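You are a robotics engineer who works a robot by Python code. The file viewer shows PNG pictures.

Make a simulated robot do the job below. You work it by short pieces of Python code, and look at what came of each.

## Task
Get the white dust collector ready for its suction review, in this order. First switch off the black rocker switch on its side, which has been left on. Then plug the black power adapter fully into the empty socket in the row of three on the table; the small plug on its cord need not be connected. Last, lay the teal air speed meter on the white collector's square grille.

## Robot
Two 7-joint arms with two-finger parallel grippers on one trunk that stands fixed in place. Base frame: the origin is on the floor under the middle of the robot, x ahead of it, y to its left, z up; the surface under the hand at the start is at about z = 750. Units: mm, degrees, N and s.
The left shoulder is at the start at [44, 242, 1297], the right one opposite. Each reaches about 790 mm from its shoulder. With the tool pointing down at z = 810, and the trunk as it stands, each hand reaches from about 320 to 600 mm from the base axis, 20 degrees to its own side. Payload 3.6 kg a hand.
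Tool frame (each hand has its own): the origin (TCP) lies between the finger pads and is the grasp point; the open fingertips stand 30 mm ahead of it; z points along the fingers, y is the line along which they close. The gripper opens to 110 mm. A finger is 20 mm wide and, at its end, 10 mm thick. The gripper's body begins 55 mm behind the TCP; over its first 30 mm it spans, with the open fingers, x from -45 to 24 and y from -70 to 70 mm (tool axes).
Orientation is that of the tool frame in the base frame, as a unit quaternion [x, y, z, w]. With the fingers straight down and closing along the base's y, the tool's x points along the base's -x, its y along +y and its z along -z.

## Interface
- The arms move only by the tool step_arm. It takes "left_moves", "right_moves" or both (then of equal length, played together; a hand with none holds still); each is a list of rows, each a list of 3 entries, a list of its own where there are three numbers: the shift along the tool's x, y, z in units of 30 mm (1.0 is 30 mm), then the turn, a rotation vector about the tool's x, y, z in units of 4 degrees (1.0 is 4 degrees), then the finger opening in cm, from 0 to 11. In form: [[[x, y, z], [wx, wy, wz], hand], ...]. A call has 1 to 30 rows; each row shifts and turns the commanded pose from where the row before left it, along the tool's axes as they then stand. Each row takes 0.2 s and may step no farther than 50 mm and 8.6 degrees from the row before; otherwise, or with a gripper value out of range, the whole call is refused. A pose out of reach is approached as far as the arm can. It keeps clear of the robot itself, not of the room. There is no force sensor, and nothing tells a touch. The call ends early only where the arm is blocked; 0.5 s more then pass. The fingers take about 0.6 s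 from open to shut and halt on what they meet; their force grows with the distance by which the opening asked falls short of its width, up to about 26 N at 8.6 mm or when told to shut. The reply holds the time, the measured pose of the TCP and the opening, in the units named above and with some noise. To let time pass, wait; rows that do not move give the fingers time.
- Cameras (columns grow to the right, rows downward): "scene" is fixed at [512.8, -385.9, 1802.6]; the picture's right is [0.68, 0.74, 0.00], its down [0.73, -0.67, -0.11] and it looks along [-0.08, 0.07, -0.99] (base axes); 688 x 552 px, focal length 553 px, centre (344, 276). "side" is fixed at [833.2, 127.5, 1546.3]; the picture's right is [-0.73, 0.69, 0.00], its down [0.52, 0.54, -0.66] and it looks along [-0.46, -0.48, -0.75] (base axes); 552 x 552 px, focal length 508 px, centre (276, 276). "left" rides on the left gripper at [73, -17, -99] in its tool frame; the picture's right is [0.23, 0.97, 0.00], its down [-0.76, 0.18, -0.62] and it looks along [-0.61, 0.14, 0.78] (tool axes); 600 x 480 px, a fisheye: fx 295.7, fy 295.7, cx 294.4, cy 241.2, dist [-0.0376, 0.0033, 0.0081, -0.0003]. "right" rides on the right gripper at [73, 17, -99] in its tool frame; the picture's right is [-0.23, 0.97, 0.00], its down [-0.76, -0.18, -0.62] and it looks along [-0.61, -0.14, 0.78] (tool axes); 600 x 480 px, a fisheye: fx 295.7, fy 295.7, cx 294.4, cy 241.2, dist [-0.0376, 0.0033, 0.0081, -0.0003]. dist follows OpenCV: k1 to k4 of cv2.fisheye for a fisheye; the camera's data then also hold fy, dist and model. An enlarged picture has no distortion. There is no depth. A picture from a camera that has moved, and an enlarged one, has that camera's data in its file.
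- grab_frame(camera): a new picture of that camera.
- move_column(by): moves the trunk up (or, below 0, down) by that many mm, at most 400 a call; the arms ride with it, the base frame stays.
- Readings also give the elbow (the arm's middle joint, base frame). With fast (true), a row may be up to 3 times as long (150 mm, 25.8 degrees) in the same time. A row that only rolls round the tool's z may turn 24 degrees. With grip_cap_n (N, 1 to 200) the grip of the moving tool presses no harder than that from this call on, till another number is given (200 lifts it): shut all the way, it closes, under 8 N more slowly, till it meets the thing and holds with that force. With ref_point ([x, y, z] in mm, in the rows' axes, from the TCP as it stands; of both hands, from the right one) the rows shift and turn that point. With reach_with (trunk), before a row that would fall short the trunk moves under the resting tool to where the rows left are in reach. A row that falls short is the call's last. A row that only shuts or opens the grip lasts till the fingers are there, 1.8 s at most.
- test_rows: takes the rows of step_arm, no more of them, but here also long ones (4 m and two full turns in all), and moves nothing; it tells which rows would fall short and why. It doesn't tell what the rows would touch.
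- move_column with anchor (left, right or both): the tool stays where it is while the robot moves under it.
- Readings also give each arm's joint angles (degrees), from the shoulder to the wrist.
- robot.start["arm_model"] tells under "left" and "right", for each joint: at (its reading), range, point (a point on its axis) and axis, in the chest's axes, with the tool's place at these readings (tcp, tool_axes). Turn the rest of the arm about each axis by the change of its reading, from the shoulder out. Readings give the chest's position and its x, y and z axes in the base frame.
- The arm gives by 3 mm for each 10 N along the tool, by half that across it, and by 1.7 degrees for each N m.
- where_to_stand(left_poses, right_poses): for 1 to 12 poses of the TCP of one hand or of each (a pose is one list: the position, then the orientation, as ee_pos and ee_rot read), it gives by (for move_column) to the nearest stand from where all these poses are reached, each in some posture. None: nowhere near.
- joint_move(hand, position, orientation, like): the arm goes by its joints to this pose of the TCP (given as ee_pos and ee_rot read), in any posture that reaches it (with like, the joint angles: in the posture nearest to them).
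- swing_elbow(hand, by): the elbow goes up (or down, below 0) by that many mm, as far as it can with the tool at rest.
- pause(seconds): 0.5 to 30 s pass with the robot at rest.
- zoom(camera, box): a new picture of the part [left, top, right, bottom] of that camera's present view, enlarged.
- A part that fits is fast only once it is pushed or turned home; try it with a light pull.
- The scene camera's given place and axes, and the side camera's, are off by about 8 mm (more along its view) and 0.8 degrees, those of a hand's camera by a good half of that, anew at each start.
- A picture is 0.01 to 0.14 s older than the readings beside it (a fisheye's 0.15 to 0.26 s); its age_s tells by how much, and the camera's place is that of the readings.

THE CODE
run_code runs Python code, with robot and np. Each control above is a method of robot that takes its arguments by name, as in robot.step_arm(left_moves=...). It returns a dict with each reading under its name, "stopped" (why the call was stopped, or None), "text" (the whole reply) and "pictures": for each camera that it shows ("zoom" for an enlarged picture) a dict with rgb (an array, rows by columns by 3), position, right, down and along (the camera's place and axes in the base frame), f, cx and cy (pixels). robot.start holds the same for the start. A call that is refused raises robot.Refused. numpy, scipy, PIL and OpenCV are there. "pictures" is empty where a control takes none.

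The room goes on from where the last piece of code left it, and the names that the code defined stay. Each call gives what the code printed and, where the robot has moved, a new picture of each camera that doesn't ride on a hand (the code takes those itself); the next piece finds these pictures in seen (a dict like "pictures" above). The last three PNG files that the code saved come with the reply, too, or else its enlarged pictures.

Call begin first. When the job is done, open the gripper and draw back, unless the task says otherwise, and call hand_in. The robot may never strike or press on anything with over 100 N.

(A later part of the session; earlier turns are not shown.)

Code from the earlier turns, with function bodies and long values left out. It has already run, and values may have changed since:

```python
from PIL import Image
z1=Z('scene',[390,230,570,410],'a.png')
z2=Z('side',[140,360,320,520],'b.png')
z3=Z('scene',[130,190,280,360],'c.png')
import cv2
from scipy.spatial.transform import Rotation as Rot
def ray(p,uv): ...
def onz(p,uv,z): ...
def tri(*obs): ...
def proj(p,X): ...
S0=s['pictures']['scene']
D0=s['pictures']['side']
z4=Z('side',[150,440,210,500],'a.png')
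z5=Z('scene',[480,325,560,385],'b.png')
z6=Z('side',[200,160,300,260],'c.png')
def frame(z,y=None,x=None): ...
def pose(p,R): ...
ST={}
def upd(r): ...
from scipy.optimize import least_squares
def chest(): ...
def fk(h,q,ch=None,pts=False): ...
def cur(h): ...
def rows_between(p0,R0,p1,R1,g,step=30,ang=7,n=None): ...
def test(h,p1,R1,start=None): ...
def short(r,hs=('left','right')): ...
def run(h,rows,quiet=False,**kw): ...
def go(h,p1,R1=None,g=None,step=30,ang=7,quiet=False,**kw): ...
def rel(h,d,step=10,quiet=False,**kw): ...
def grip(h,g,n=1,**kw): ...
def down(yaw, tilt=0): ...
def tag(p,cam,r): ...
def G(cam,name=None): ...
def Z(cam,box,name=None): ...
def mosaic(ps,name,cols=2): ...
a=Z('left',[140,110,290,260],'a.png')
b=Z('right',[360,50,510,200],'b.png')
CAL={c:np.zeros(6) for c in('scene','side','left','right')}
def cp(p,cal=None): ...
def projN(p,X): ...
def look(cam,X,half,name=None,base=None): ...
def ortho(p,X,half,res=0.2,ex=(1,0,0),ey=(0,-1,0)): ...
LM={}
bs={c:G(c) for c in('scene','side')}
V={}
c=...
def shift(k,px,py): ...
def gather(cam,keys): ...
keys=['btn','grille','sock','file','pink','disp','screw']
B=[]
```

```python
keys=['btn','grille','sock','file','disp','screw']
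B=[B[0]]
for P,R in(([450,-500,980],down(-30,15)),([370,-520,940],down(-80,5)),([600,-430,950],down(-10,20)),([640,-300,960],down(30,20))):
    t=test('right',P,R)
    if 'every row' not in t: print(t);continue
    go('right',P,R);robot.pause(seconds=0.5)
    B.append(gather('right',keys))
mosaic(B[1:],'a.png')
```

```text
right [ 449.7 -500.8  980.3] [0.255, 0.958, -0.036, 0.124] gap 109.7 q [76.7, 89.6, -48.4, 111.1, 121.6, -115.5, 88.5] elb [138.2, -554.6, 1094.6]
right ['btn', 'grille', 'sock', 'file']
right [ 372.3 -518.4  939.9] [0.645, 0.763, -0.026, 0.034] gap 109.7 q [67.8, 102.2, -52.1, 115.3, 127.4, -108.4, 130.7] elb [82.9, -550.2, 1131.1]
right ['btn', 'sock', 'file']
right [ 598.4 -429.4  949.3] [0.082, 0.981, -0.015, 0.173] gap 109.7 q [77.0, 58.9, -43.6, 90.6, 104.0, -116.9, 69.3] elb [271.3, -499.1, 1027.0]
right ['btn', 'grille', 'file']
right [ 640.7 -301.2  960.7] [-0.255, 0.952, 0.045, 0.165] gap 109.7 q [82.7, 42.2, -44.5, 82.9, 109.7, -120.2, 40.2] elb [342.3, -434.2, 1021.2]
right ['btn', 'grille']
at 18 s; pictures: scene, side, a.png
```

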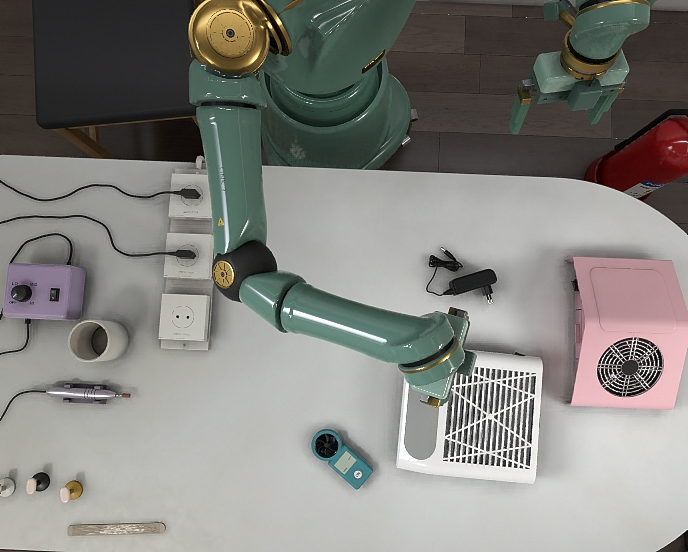

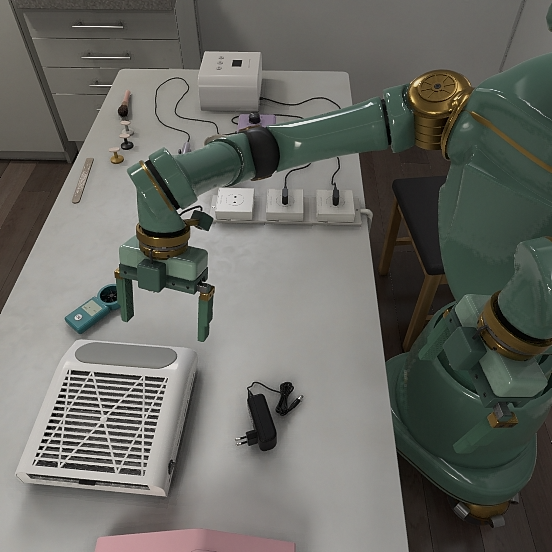

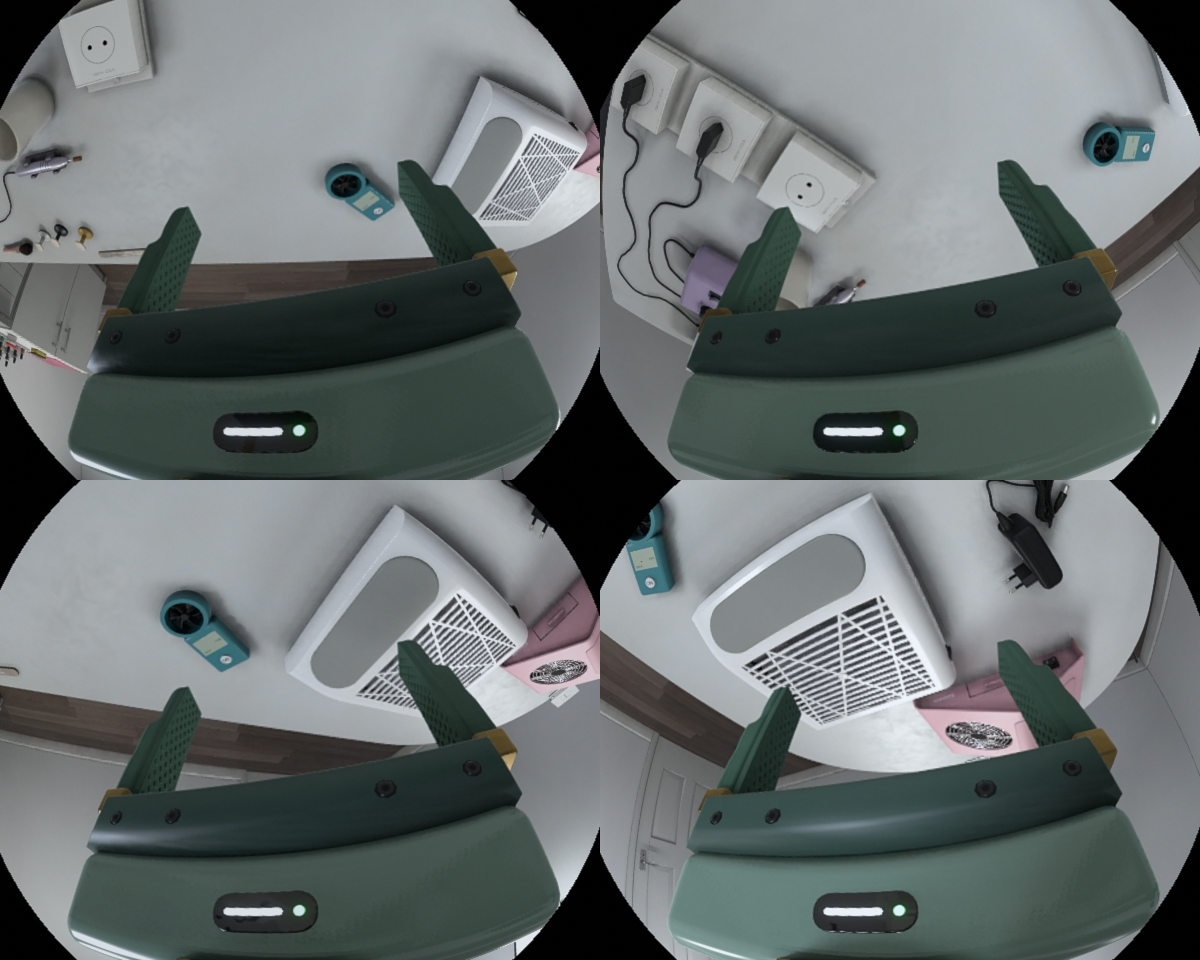

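```python
AD=[a,b,z1,z2]
SW=[a,z4,z5]
AD.append(look('right',[610,-175,775],60,'b.png'))
go('right',[450,-450,1000],down(0,10))
B=[]
for P,R in(([560,-80,960],down(-50,30)),([600,-130,930],down(-30,35)),([530,-170,940],down(-70,25))):
    t=test('left',P,R)
    if 'every row' not in t: print(t);continue
    go('left',P,R);robot.pause(seconds=0.5)
    B.append(gather('left',['btn','grille','disp','sock','screw']))
    AD.append(look('left',[610,-175,775],60));SW.append(look('left',[748,-179,792],40))
mosaic(B,'a.png')
```

```text
right [ 449.6 -448.4  998.4] [-0.001, 0.996, 0.003, 0.091] gap 109.7 q [80.9, 84.6, -46.8, 112.4, 134.7, -124.3, 70.1] elb [162.6, -551.7, 1088.2]
left [559.5 -81.5 962.1] [0.408, 0.876, -0.11, 0.232] gap 110.2 q [82.1, 1.6, -55.0, 89.8, 90.4, -114.9, 58.3] elb [403.7, 226.8, 986.5]
left ['btn', 'grille']
left [ 598.2 -128.7  929. ] [0.248, 0.92, -0.079, 0.293] gap 110.2 q [80.7, -8.1, -59.6, 76.5, 67.1, -104.1, 69.4] elb [395.6, 172.0, 980.9]
left ['btn', 'grille']
left [ 529.8 -169.5  938.7] [0.56, 0.799, -0.126, 0.177] gap 110.2 q [83.5, -12.6, -57.3, 72.4, 92.0, -110.9, 36.9] elb [393.2, 150.4, 999.1]
left ['btn', 'grille', 'sock']
at 26 s; pictures: scene, side, b.png, a.png
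```

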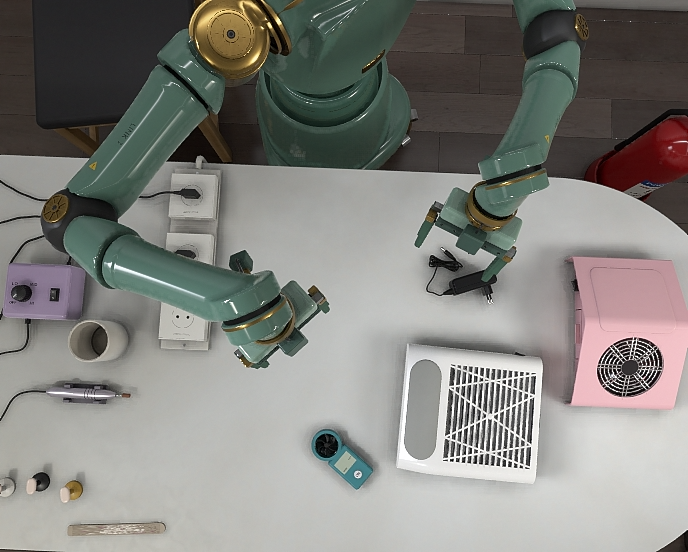

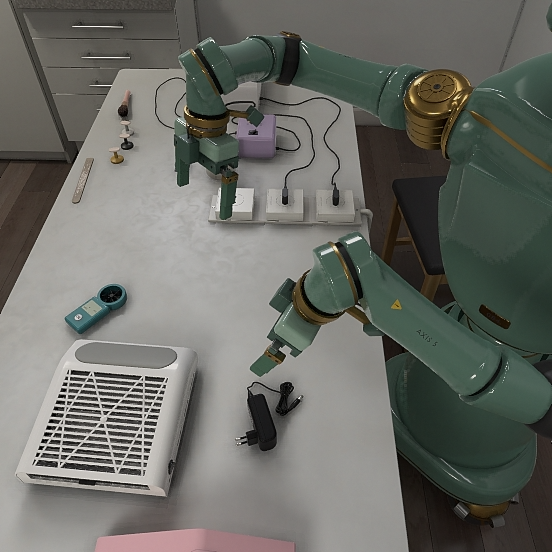

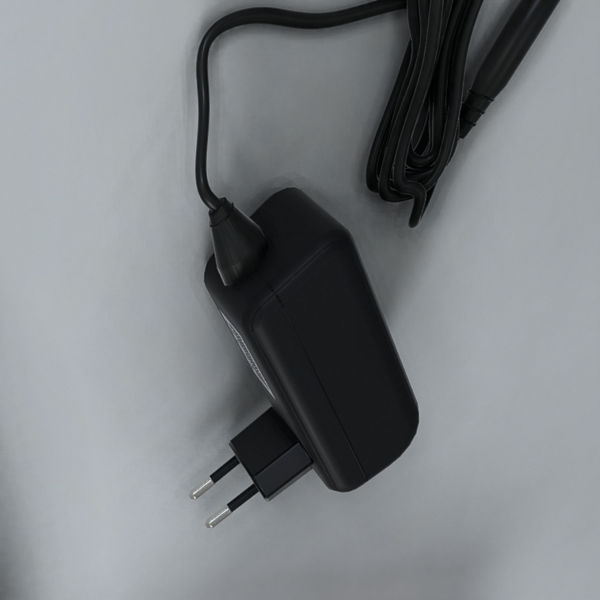

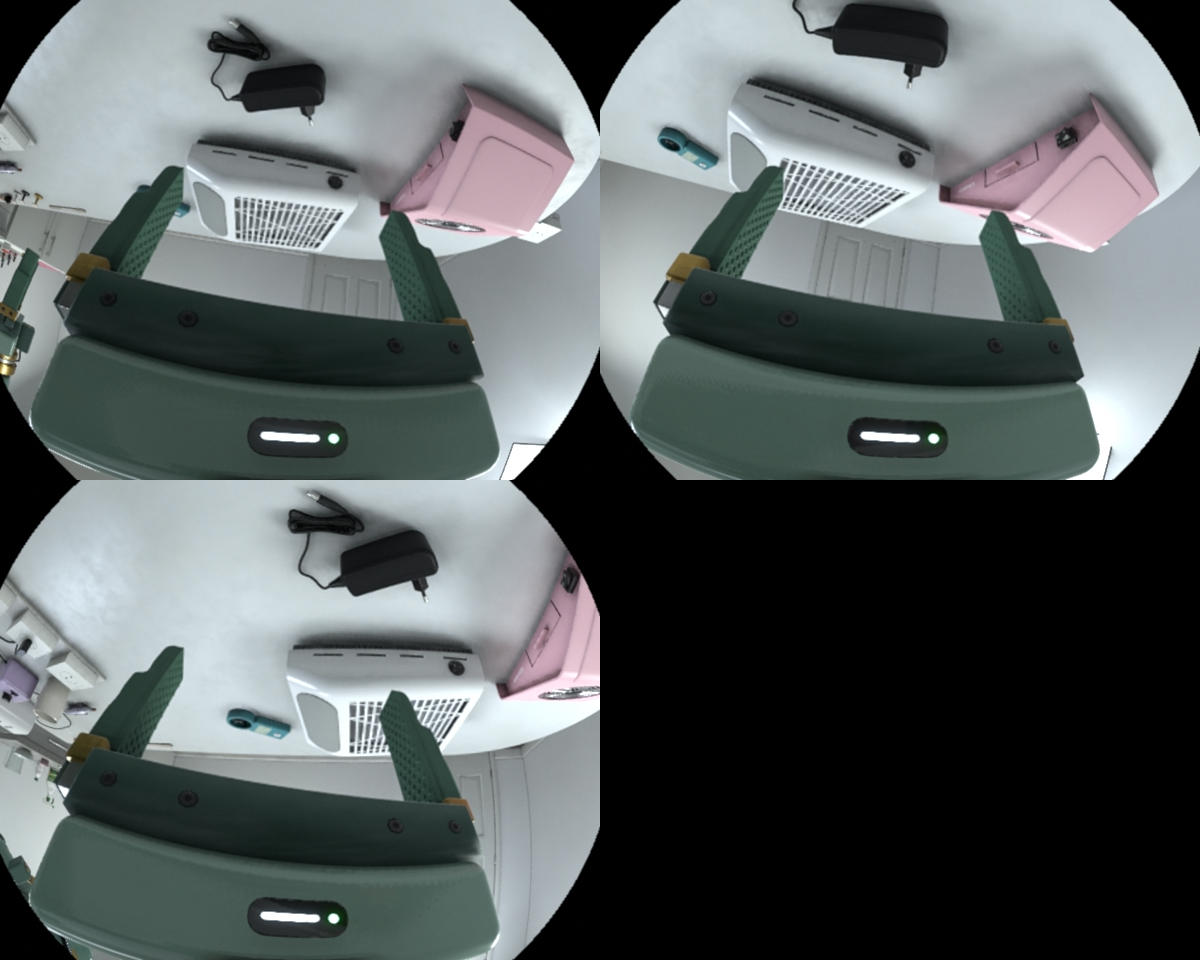

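```python
def feat(im):
    g=cv2.cvtColor(im,cv2.COLOR_RGB2GRAY).astype(np.float32)
    return cv2.GaussianBlur(g,(0,0),1.2)-cv2.GaussianBlur(g,(0,0),12)
HALF={'btn':8,'grille':22,'sock':23,'disp':11,'file':14,'screw':5}
def match(k,p,search=40,res=0.2,tpl=None):
    T=feat(ortho(V[k][0],LM[k],HALF[k]+4,res))[20:-20,20:-20] if tpl is None else tpl
    I=feat(ortho(p,LM[k],HALF[k]+search,res))
    M=cv2.matchTemplate(I,T,cv2.TM_CCOEFF_NORMED);_,sc,_,(x,y)=cv2.minMaxLoc(M)
    c=(M.shape[0]-1)/2
    X=LM[k]+np.array([(x-c)*res,-(y-c)*res,0])
    return sc,X,proj(cp(p),X)
OBS={};ims=[]
for k in('btn','disp','grille','sock','file'):
    for i,p in enumerate(V[k]):
        sc,X,uv=match(k,p);OBS[(k,i)]=(p,uv,sc)
        im=ortho(p,X,20,0.2).copy();cv2.drawMarker(im,(100,100),(255,0,0),cv2.MARKER_CROSS,14,1)
        cv2.putText(im,f'{k}{i} {p["cam"]} {sc:.2f}',(2,14),0,0.5,(255,255,0),1);ims.append(im)
mosaic(ims,'a.png',8)
```

```text
at 26 s; pictures: a.png
```

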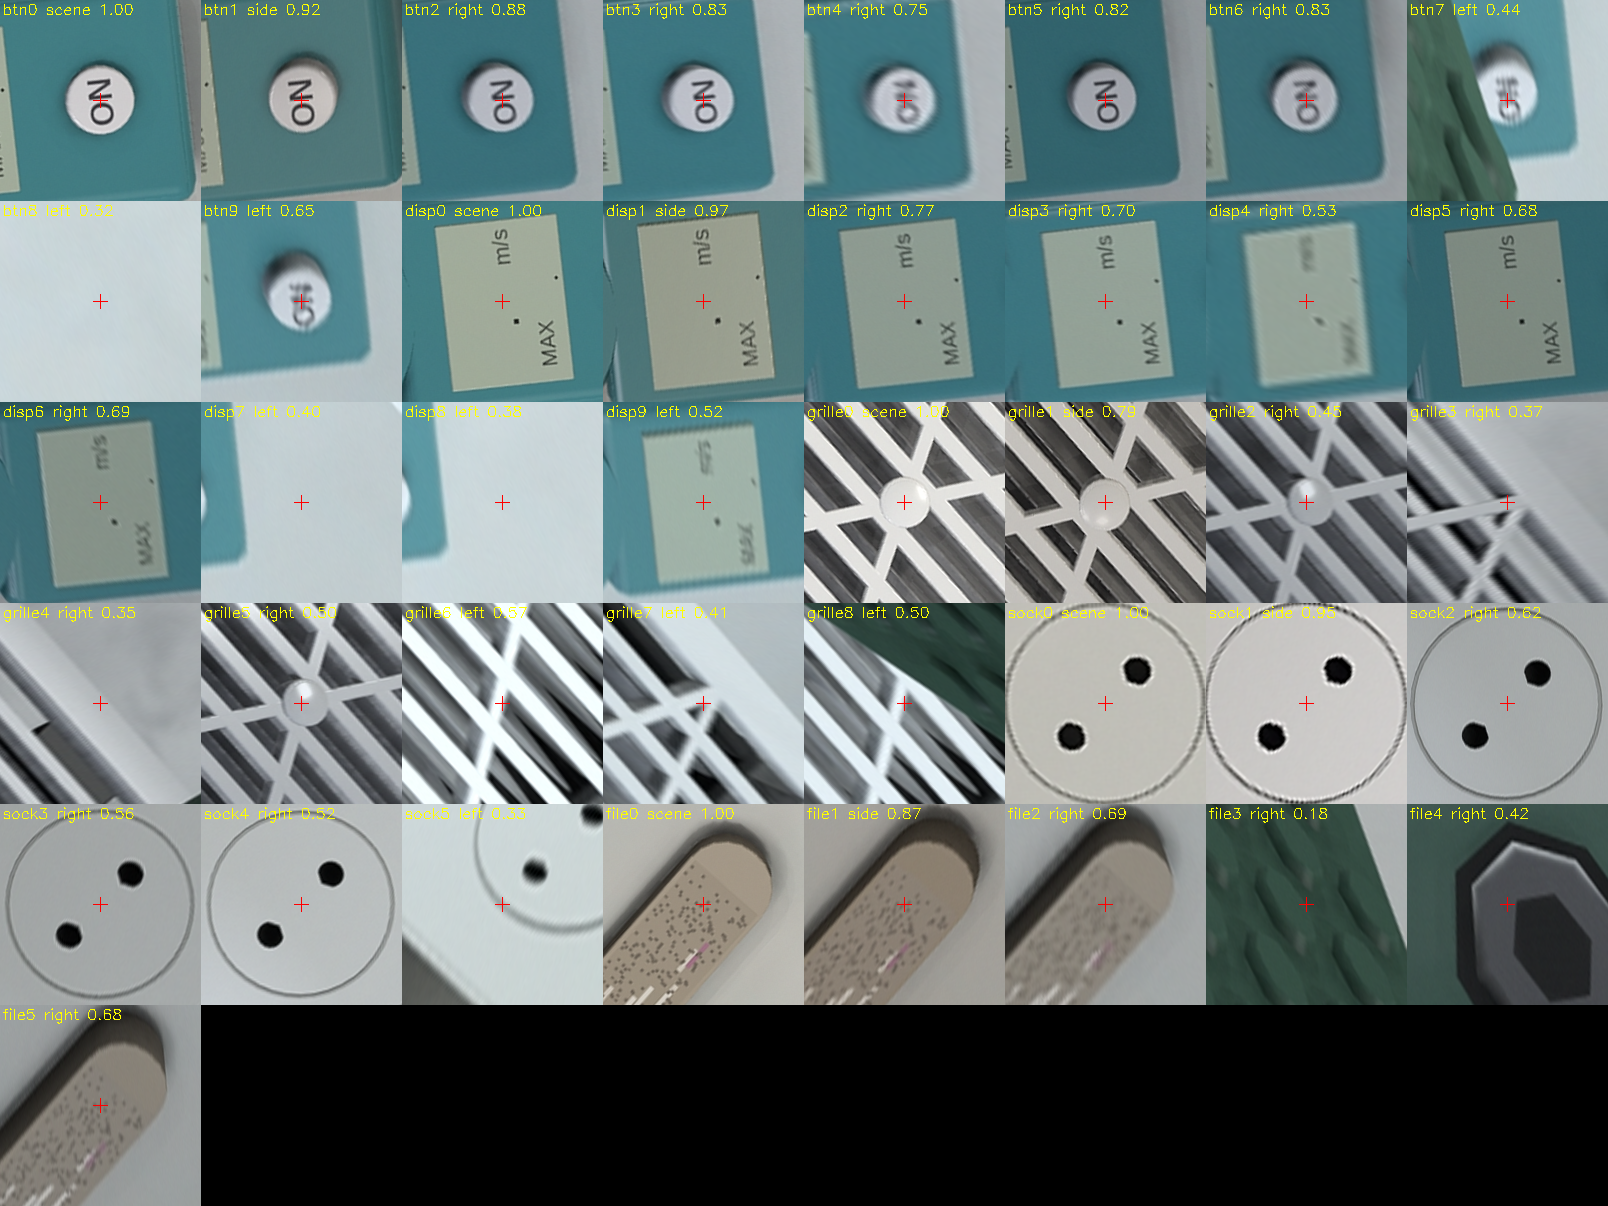

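```python
bad=[('btn',7),('btn',8),('disp',7),('disp',8),('grille',3),('grille',4),('grille',6),('grille',7),('grille',8),('sock',5),('file',3),('file',4)]
for b_ in bad: OBS.pop(b_,None)
def BA(verbose=True):
    names=sorted({k for k,_ in OBS});cams=list(CAL)
    x0=np.r_[np.concatenate([CAL[c] for c in cams]),np.concatenate([LM[k] for k in names])]
    def res(x,det=False):
        cal={c:x[6*i:6*i+6] for i,c in enumerate(cams)};P={k:x[24+3*i:27+3*i] for i,k in enumerate(names)};r=[];D=[]
        for (k,i),(p,uv,sc) in OBS.items():
            q=cp(p,cal);o,d=ray(q,uv);v=P[k]-o;e=v-d*(v@d);r+=list(e/0.5);D.append((k,i,p['cam'],round(float(np.linalg.norm(e)),2)))
        for c in cams:
            f=1 if c in('scene','side') else 0.55
            r+=list(cal[c][:3]/(8*f))+list(cal[c][3:]/(0.7*f))
        return D if det else np.array(r)
    o=least_squares(res,x0,loss='soft_l1',f_scale=2);x=o.x
    for i,c in enumerate(cams): CAL[c]=x[6*i:6*i+6]
    for i,k in enumerate(names): LM[k]=x[24+3*i:27+3*i]
    if verbose:
        sd=np.sqrt(np.diag(np.linalg.inv(o.jac.T@o.jac)))
        for i,c in enumerate(cams):print(c,CAL[c],'sd',sd[6*i:6*i+6])
        for i,k in enumerate(names):print(k,LM[k],'sd',sd[24+3*i:27+3*i])
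        D=res(x,True);print('rms',np.sqrt(np.mean([d[3]**2 for d in D])),sorted(D,key=lambda d:-d[3])[:8])
BA()
print([p['cam'] if p else None for p in AD],[p['cam'] if p else None for p in SW])
mosaic(AD[5:8],'a.png',3);mosaic(SW[3:6],'b.png',3)
```

```text
scene [-1.96 -2.7   5.56 -0.31  0.33 -0.34] sd [6.31 5.71 3.14 0.31 0.35 0.16]
side [-3.07  2.33  0.63  0.   -0.04 -0.1 ] sd [4.56 2.84 4.29 0.18 0.24 0.15]
left [-3.89 -1.89 -3.65  0.08 -0.42  0.11] sd [4.15 2.98 4.27 0.34 0.36 0.35]
right [  0.17  -0.37 -10.83  -0.47  -0.03   0.26] sd [0.88 0.8  2.31 0.08 0.1  0.12]
btn [ 703.67 -544.96  778.38] sd [1.25 1.17 2.75]
disp [ 673.06 -547.64  776.7 ] sd [1.15 1.13 2.75]
file [ 526.74 -879.56  762.2 ] sd [1.31 2.34 3.01]
grille [ 780.4  -302.79  824.79] sd [1.61 1.03 2.78]
sock [ 278.1  -587.56  792.02] sd [1.17 1.72 3.98]
rms 0.45180862594992427 [('sock', 2, 'right', 0.89), ('sock', 4, 'right', 0.88), ('btn', 5, 'right', 0.86), ('btn', 3, 'right', 0.75), ('disp', 5, 'right', 0.74), ('disp', 3, 'right', 0.62), ('btn', 4, 'right', 0.5), ('disp', 2, 'right', 0.49)]
['left', 'right', 'scene', 'side', 'right', 'left', 'left', 'left'] ['left', 'side', 'scene', 'left', 'left', 'left']
at 26 s; pictures: a.png, b.png
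```

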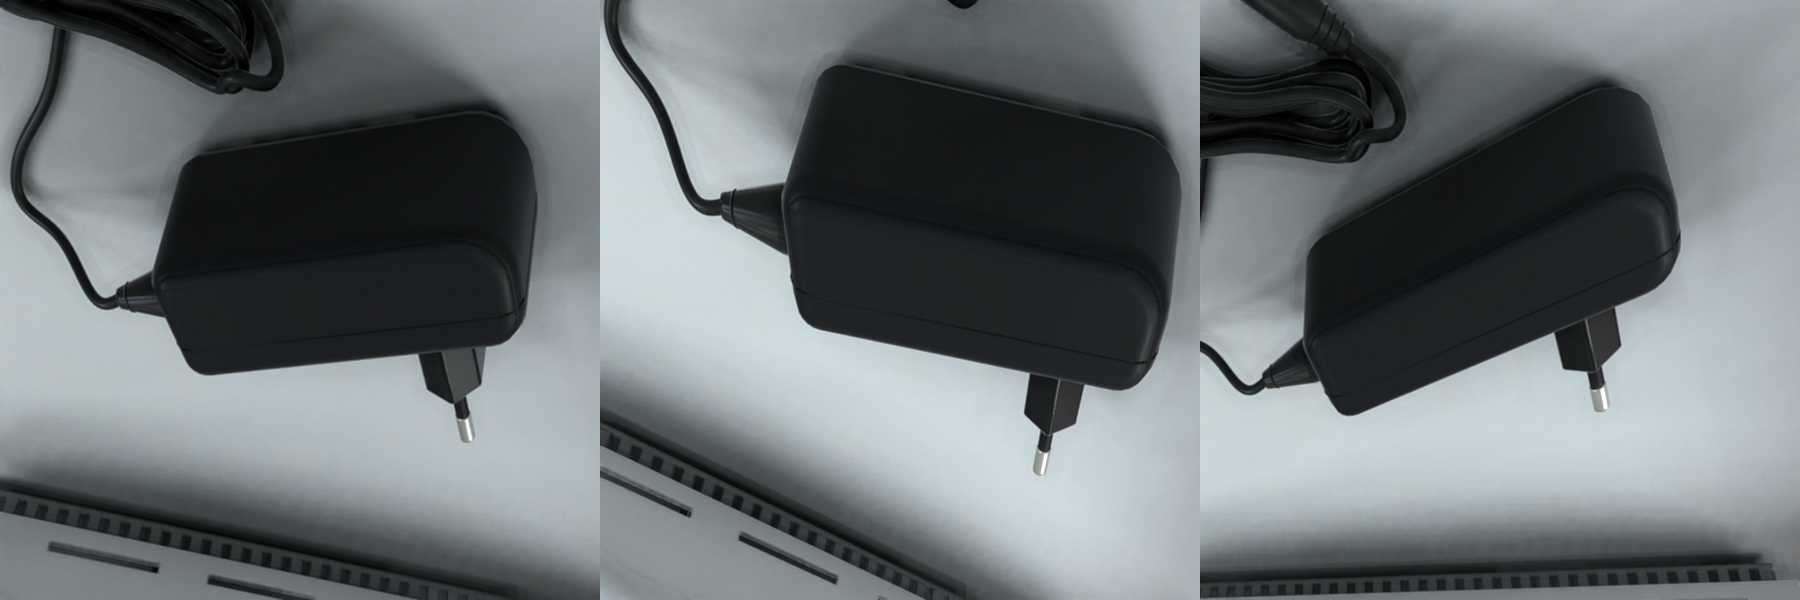

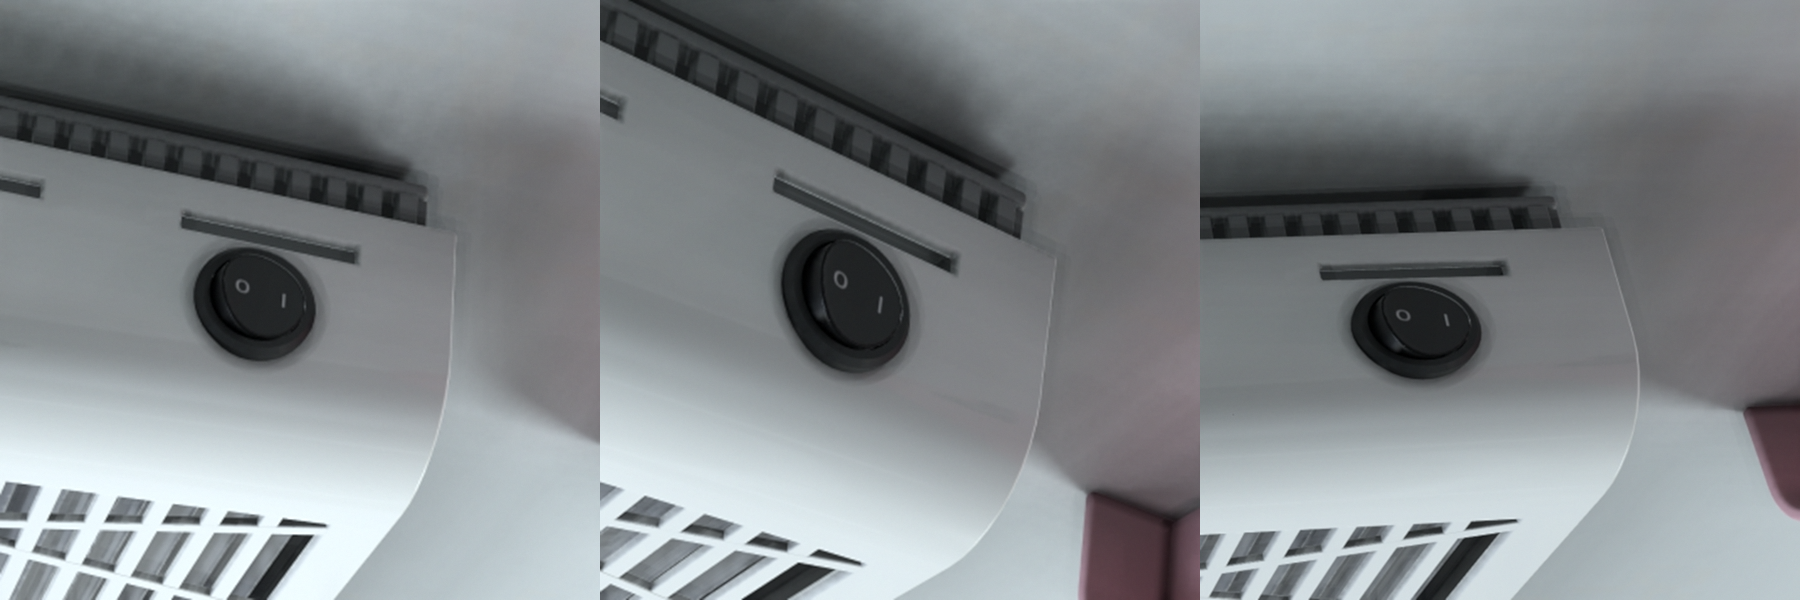

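```python
def add(k,p,uv,X=None):
    i=max([j for kk,j in OBS if kk==k]+[99])+1
    OBS[(k,i)]=(p,np.array(uv,float),1)
    if k not in LM: LM[k]=np.array(X,float)
X=[740,-185,800]
for p,o,i_ in((SW[3],(242.5,286),(283.5,300.5)),(SW[4],(240.5,279.5),(280,304.5)),(SW[5],(203,315),(246.5,320)),(z4,(217,230),(196.5,277)),(a,(411.5,534.5),(424.5,540.5))):
    add('O',p,o,X);add('I',p,i_,X)
for p,uv in((AD[5],(467.5,441.5)),(AD[6],(440.5,474)),(AD[7],(400.5,410.5)),(AD[4],(208.5,525.5)),(b,(272,481.5)),(a,(365.5,403.5)),(z2,(294.5,291)),(z1,(383,224))):
    add('pinU',p,uv,[650,-155,785])
for p,uv in((AD[4],(192,497)),(b,(256.5,464.5)),(z2,(292.5,274.5)),(z1,(374,227))):
    add('pinL',p,uv,[650,-155,765])
BA()
FT={}
for h in('left','right'):
    bb=G(h);p0,R0=cur(h);g=ST[h+'_finger_gap']
    for sg in(-1,1):
        FT[h,sg]=look(h,p0+R0.apply([0,sg*g/2,26]),22,base=bb)
        im=FT[h,sg]['rgb'].copy()
        for x in(-10,10):
            uv=proj(cp(FT[h,sg]),p0+R0.apply([x,sg*g/2,30]));cv2.drawMarker(im,tuple(int(round(t)) for t in uv),(255,0,0),cv2.MARKER_CROSS,10,1)
        FT[h,sg]['ov']=im;FT[h,sg]['gap']=g
mosaic([FT[k]['ov'] for k in FT],'a.png')
```

```text
scene [-0.82  1.11  2.79 -0.56  0.43 -0.35] sd [6.14 4.5  2.35 0.24 0.34 0.11]
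side [-7.82 -1.67  2.87  0.2  -0.21 -0.02] sd [3.38 2.15 3.4  0.16 0.22 0.11]
left [ 0.27  1.74 -8.28  0.52 -0.45  0.35] sd [1.8  1.36 2.31 0.18 0.16 0.11]
right [  0.59  -0.96 -11.04  -0.52  -0.07   0.36] sd [0.77 0.7  1.91 0.07 0.09 0.09]
I [ 746.37 -181.85  797.71] sd [1.01 0.86 2.32]
O [ 739.45 -185.79  797.63] sd [0.99 0.86 2.31]
btn [ 702.6  -545.13  779.12] sd [1.03 0.78 2.15]
disp [ 672.02 -547.78  777.43] sd [0.97 0.76 2.15]
file [ 525.91 -880.47  761.12] sd [1.14 1.85 2.48]
grille [ 778.43 -303.79  826.56] sd [1.06 0.82 2.12]
pinL [ 643.86 -158.55  779.69] sd [0.82 0.86 2.28]
pinU [ 647.2  -154.32  790.79] sd [0.65 0.81 2.2 ]
sock [ 277.59 -587.73  791.79] sd [1.03 1.53 3.42]
rms 1.1765577908858185 [('pinU', 106, 'side', 6.6), ('pinL', 101, 'right', 2.81), ('pinL', 103, 'scene', 1.75), ('pinL', 100, 'right', 1.19), ('pinU', 102, 'left', 1.1), ('sock', 2, 'right', 1.05), ('pinU', 107, 'scene', 1.02), ('pinL', 102, 'side', 1.0)]
at 26 s; pictures: a.png
```

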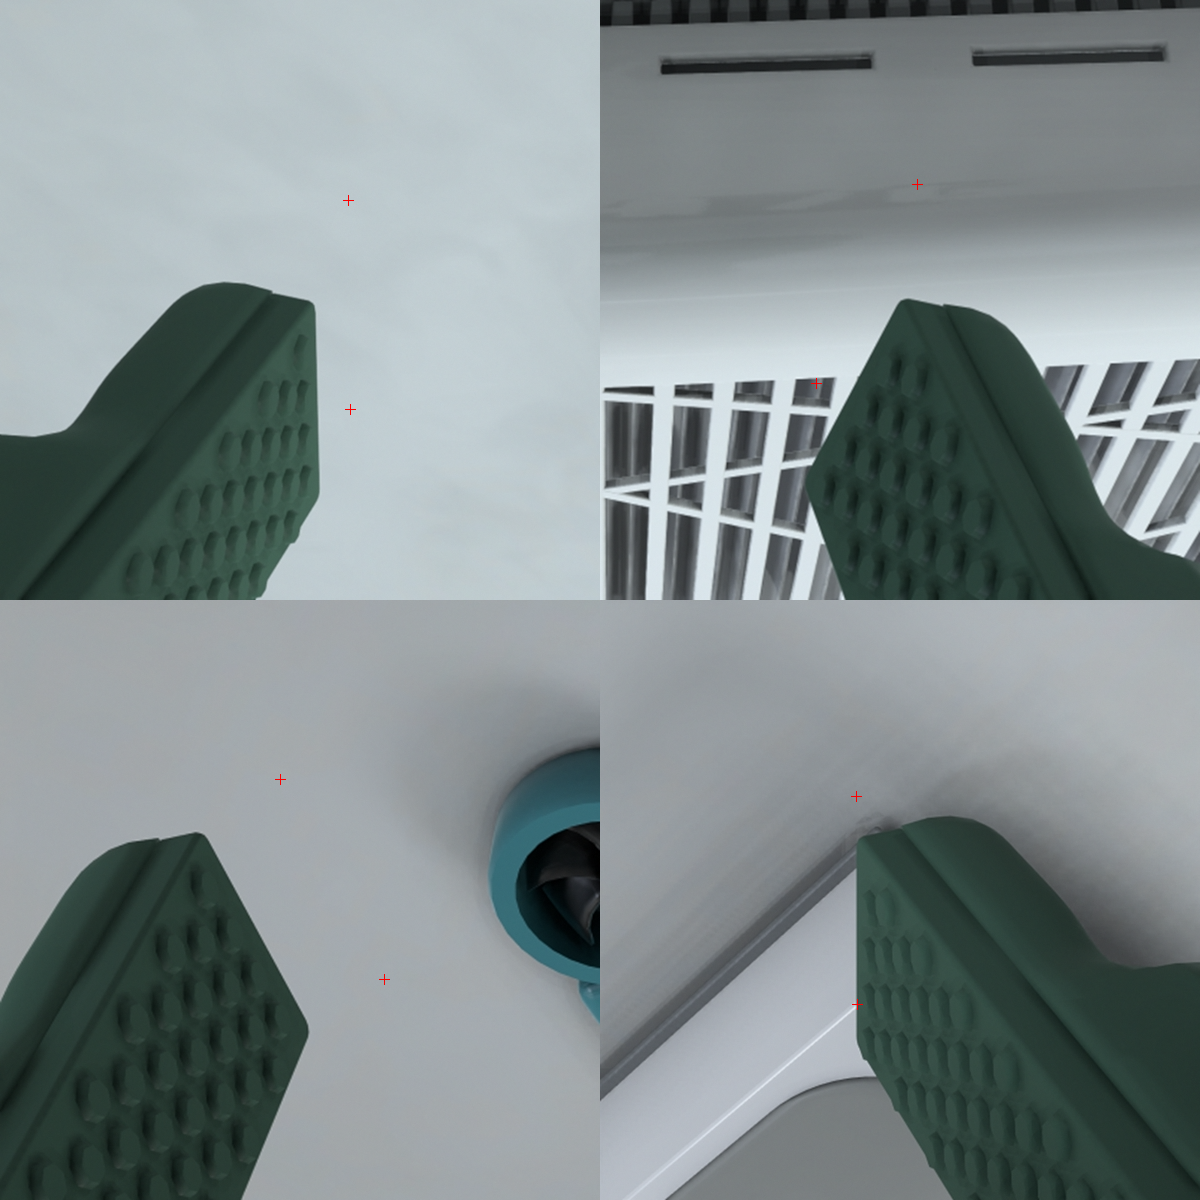

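```python
OBS[('pinU',106)]=(z2,np.array([292.5,274.5]),1);OBS[('pinL',102)]=(z2,np.array([294.5,291]),1)
TIP=[]
for k,uvs in {('left',-1):[(315,301),(320,498)],('left',1):[(303,297),(204,480)],('right',-1):[(203,231),(310,431)],('right',1):[(257,238),(257,447)]}.items():
    for sx,uv in zip((1,-1),uvs): TIP.append((FT[k],FT[k]['tool'],FT[k]['gap'],sx,k[1],uv))
FP=np.array([10.,0,30,0])
def BA(verbose=True):
    global FP
    names=sorted({k for k,_ in OBS});cams=list(CAL)
    x0=np.r_[np.concatenate([CAL[c] for c in cams]),np.concatenate([LM[k] for k in names]),FP]
    def res(x,det=False):
        cal={c:x[6*i:6*i+6] for i,c in enumerate(cams)};P={k:x[24+3*i:27+3*i] for i,k in enumerate(names)};r=[];D=[];fp=x[-4:]
        for (k,i),(p,uv,sc) in OBS.items():
            q=cp(p,cal);o,d=ray(q,uv);v=P[k]-o;e=v-d*(v@d);r+=list(e/0.6);D.append((k,i,p['cam'],round(float(np.linalg.norm(e)),2)))
        for p,(p0,R0),g,sx,sy,uv in TIP:
            q=cp(p,cal);o,d=ray(q,uv);v=p0+R0.apply([sx*fp[0]+fp[3],sy*(g/2+fp[1]),fp[2]])-o;e=v-d*(v@d);r+=list(e/0.25);D.append(('tip',sx,sy,p['cam'],round(float(np.linalg.norm(e)),2)))
        r+=list((fp-[10,0,30,0])/[1,0.7,0.7,0.3])
        for c in cams:
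            f=1 if c in('scene','side') else 0.55
            r+=list(cal[c][:3]/(8*f))+list(cal[c][3:]/(0.7*f))
        return D if det else np.array(r)
    o=least_squares(res,x0,loss='soft_l1',f_scale=2);x=o.x;FP=x[-4:]
    for i,c in enumerate(cams): CAL[c]=x[6*i:6*i+6]
    for i,k in enumerate(names): LM[k]=x[24+3*i:27+3*i]
    if verbose:
        sd=np.sqrt(np.diag(np.linalg.inv(o.jac.T@o.jac)))
        for i,c in enumerate(cams):print(c,CAL[c],'sd',sd[6*i:6*i+6])
        for i,k in enumerate(names):print(k,LM[k],'sd',sd[24+3*i:27+3*i])
        D=res(x,True);print('FP',FP,'rms',np.sqrt(np.mean([d[-1]**2 for d in D])),sorted(D,key=lambda d:-d[-1])[:10]);print([d for d in D if d[0]=='tip'])
BA()
```

```text
scene [-3.59 -1.19 -0.08 -0.33  0.21  0.04] sd [6.39 4.75 1.92 0.26 0.35 0.09]
side [-8.59  5.5  -4.45  0.02 -0.23  0.29] sd [3.43 1.77 3.07 0.16 0.23 0.09]
left [ 7.61  0.82 -2.13  0.1  -0.72  0.19] sd [0.46 0.35 0.64 0.1  0.08 0.08]
right [ 0.46  2.09 -4.07 -0.37  0.01  0.01] sd [0.48 0.3  0.63 0.07 0.09 0.07]
I [ 747.31 -178.81  789.57] sd [0.89 0.62 1.03]
O [ 740.39 -182.84  789.42] sd [0.87 0.62 1.03]
btn [ 705.51 -542.71  771.9 ] sd [0.74 0.63 0.97]
disp [ 674.86 -545.54  770.21] sd [0.69 0.62 0.97]
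file [ 530.4  -878.76  755.88] sd [0.86 1.92 1.63]
grille [ 780.24 -299.72  818.83] sd [0.82 0.51 1.02]
pinL [ 646.96 -151.24  764.51] sd [0.65 0.55 1.08]
pinU [ 646.41 -151.32  783.71] sd [0.54 0.4  0.81]
sock [ 279.68 -588.18  784.18] sd [1.04 1.54 2.68]
FP [ 9.77  0.88 29.82  0.23] rms 0.7586707823108804 [('I', 101, 'left', 1.84), ('sock', 2, 'right', 1.76), ('O', 101, 'left', 1.71), ('pinU', 101, 'left', 1.62), ('sock', 4, 'right', 1.46), ('pinU', 103, 'right', 1.46), ('pinL', 100, 'right', 1.28), ('pinL', 101, 'right', 1.1), ('btn', 5, 'right', 1.04), ('file', 5, 'right', 1.0)]
[('tip', 1, -1, 'left', 0.24), ('tip', -1, -1, 'left', 0.27), ('tip', 1, 1, 'left', 0.26), ('tip', -1, 1, 'left', 0.14), ('tip', 1, -1, 'right', 0.27), ('tip', -1, -1, 'right', 0.38), ('tip', 1, 1, 'right', 0.19), ('tip', -1, 1, 'right', 0.14)]
at 26 s; pictures: none, as the robot has not moved
```

```python
def T(*obs): return tri(*[(cp(p),uv) for p,uv in obs])
s1=T((SW[3],(181,226)),(SW[4],(173,191)),(SW[5],(121,279)));s2=T((SW[3],(359,264)),(SW[4],(356,275)),(SW[5],(308,275)))
c1=T((SW[3],(456,235)),(SW[4],(456,256)),(SW[5],(403,228)))
print(s1,s2,c1)
print('bezel',T((SW[3],(254,304)),(SW[4],(245,301)),(SW[5],(216,330))))
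e1=onz(cp(z1),(125,349),800);e2=onz(cp(z1),(520,391),800);print(e1,e2,np.degrees(np.arctan2(*(e2-e1)[[1,0]])))
wa=np.radians(41.7);U=np.array([np.cos(wa),np.sin(wa),0]);N=np.array([np.sin(wa),-np.cos(wa),0])
for k,X in (('s1',s1[0]),('s2',s2[0]),('c1',c1[0]),('I',LM['I'])): print(k,(X-LM['O'])@U,(X-LM['O'])@N,X[2])
for tilt in(25,30,35,40,45):
    R=down(41.7-90,tilt);P=LM['O']-R.apply([-10,-20,30])
    print(tilt,P,[robot.where_to_stand(**{h+'_poses':[pose(P+5*N,R)]})['text'] for h in('left','right')])
```

```text
(array([ 739.49, -195.61,  773.29]), [0.4, 1.0, 1.2]) (array([ 764.67, -174.33,  772.98]), [0.4, 1.0, 1.1]) (array([ 777.71, -162.33,  762.54]), [0.7, 1.4, 1.4])
bezel (array([ 749.83, -185.87,  786.35]), [0.5, 1.3, 1.5])
[ 594.71 -316.98  800.  ] [ 768.42 -163.99  800.  ] 41.371037854621726
s1 -9.170283837208979 8.935176532730319 773.2902793660386
s2 23.791304548546954 9.799860440887501 772.9837676349126
c1 41.51106076195213 9.51216525314622 762.540885081634
I 7.845277403863006 1.59687912689201 789.573650000791
25 [ 740.86 -153.3   812.39] ['by: None', 'by: -200.0']
30 [ 739.58 -151.87  810.4 ] ['by: None', 'by: -200.0']
35 [ 738.43 -150.57  808.26] ['by: -200.0', 'by: -200.0']
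40 [ 737.4  -149.42  805.98] ['by: -200.0', 'by: -200.0']
45 [ 736.51 -148.42  803.57] ['by: -200.0', 'by: -200.0']
at 26 s; pictures: scene, side
```

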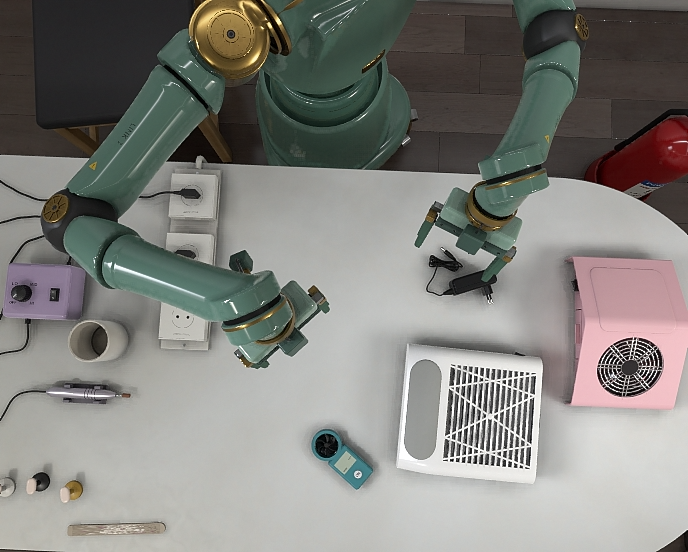

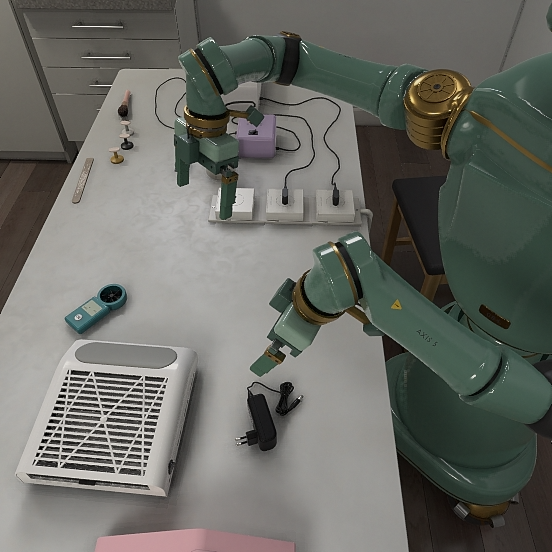

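```python
Rs=down(41.5-90,40)
go('left',[620,-70,930],Rs,g=4.0)
go('right',[560,-480,980],down(-10,25))
r=upd(robot.move_column(by=-200,anchor='both'));print(r['text'])
```

```text
left [621.9 -68.6 932.4] [0.386, 0.857, -0.136, 0.312] gap 39.7 q [75.1, 2.9, -50.0, 84.0, 73.0, -96.0, 39.0] elb [391.2, 233.3, 952.5]
right [ 558.9 -480.2  980. ] [0.083, 0.974, -0.02, 0.212] gap 109.7 q [76.7, 72.8, -44.1, 97.2, 106.4, -107.7, 62.3] elb [213.8, -534.0, 1055.5]
t: 33.1
left_ee_pos: [621.9, -68.9, 932.3]
left_ee_rot: [0.387, 0.857, -0.136, 0.313]
left_finger_gap: 39.7
left_joint angles: [115.0, 1.5, -45.7, 95.0, 106.2, -126.8, 73.8]
left_elbow: [514.2, 232.0, 875.3]
right_ee_pos: [558.9, -481.5, 981.1]
right_ee_rot: [0.083, 0.973, -0.021, 0.214]
right_finger_gap: 109.7
right_joint angles: [136.9, 73.0, -56.4, 95.0, 158.1, -162.4, 100.7]
right_elbow: [304.0, -532.3, 933.6]
trunk travel left (down, up): [-7.0, 756.0]
chest position: [182.1, -0.0, 896.3]
chest axes: [[0.8633, 0.0001, -0.5047], [0.0, 1.0, 0.0002], [0.5047, -0.0002, 0.8633]]
at 33 s; pictures: scene, side
```

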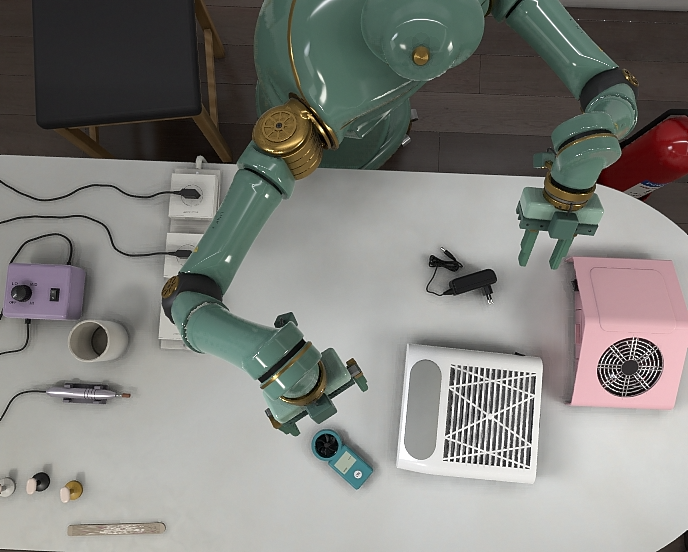

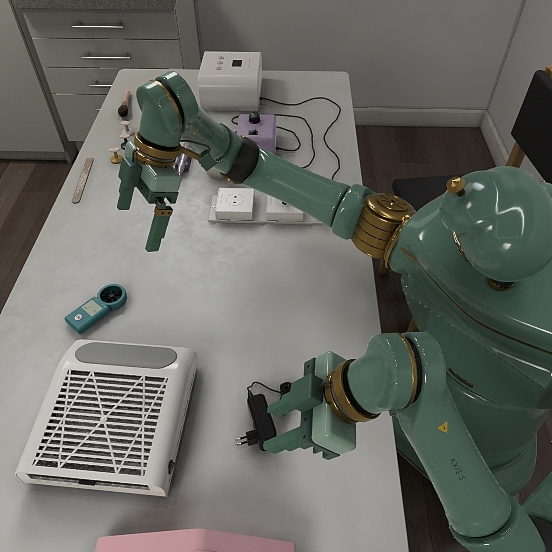

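```python
Rs=down(-40,37)
tipoff=np.array([-10,0,30.])
Ptouch=LM['O']-2.5*U-Rs.apply(tipoff)
print(Ptouch,'cam',Ptouch+Rs.apply([73,-17,-99]))
for P in(Ptouch-25*N+[0,0,50],Ptouch-25*N,Ptouch+6*N): print(test('left',P,Rs))
go('left',Ptouch-25*N+[0,0,50],Rs,g=0)
a_=G('left','a.png')
```

```text
[ 718.57 -167.76  807.36] cam [ 617.35 -105.02  842.5 ]
every row is in reach
every row is in reach
every row is in reach
left [ 700.9 -148.1  856.3] [0.324, 0.891, -0.112, 0.298] gap 0.0 q [111.7, -14.0, -49.1, 65.9, 79.9, -109.3, 58.0] elb [493.2, 145.3, 861.2]
at 35 s; pictures: scene, side, a.png
```

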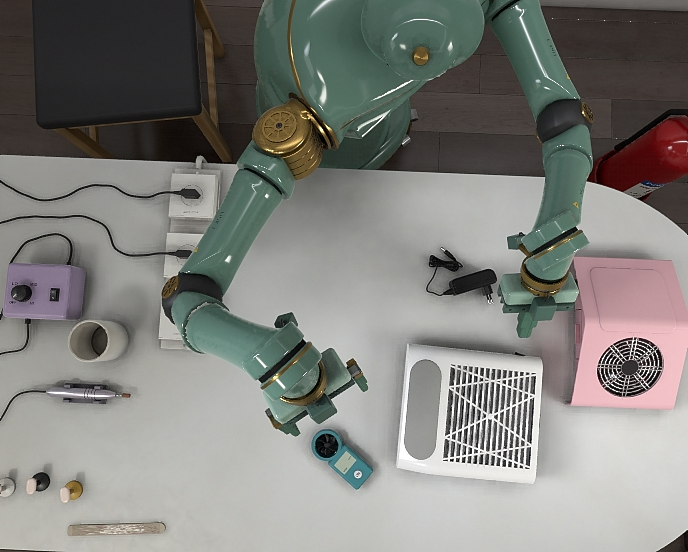

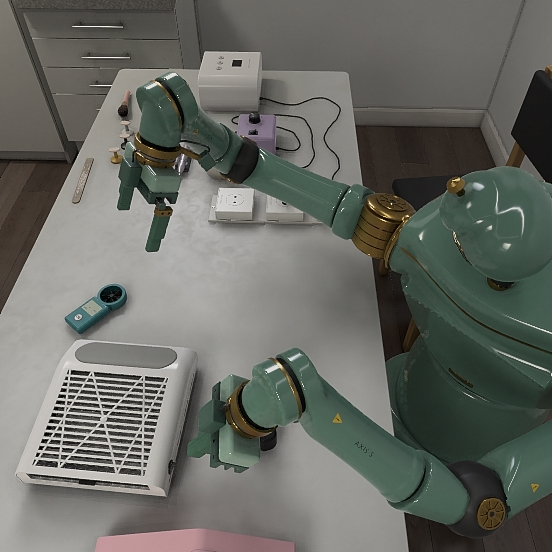

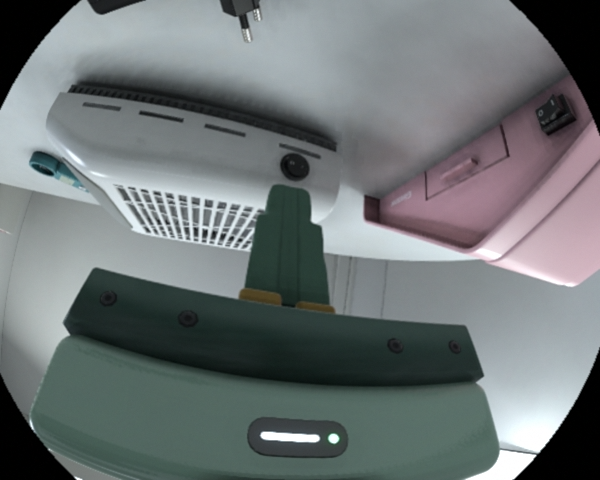

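```python
w1=look('left',LM['O'],25)
go('left',Ptouch-22*N+[0,0,15],Rs,step=12)
robot.pause(seconds=0.5)
w2=look('left',LM['O'],25)
w3=look('side',LM['O']-15*N,50);w4=look('scene',LM['O']-15*N,50)
def mark(p,Xs,col=(255,0,0),gain=1.0):
    im=p['rgb'].copy()
    if gain!=1: im=(255*(im/255.)**(1/gain)).astype(np.uint8)
    for X in Xs:
        uv=proj(cp(p),X);cv2.drawMarker(im,tuple(int(round(t)) for t in uv),col,cv2.MARKER_CROSS,9,1)
    return im
p0,R0=cur('left');tp=[p0+R0.apply([x,0,30]) for x in(-10,10)]
mosaic([mark(w1,[LM['O']]),mark(w2,[LM['O']]+tp),mark(w3,[LM['O']]+tp),mark(w4,[LM['O']]+tp)],'a.png')
```

```text
left [ 704.7 -151.8  823.2] [0.326, 0.891, -0.108, 0.298] gap 0.0 q [107.9, -13.5, -51.4, 66.9, 75.9, -105.6, 56.3] elb [492.5, 148.0, 838.4]
at 37 s; pictures: scene, side, a.png
```

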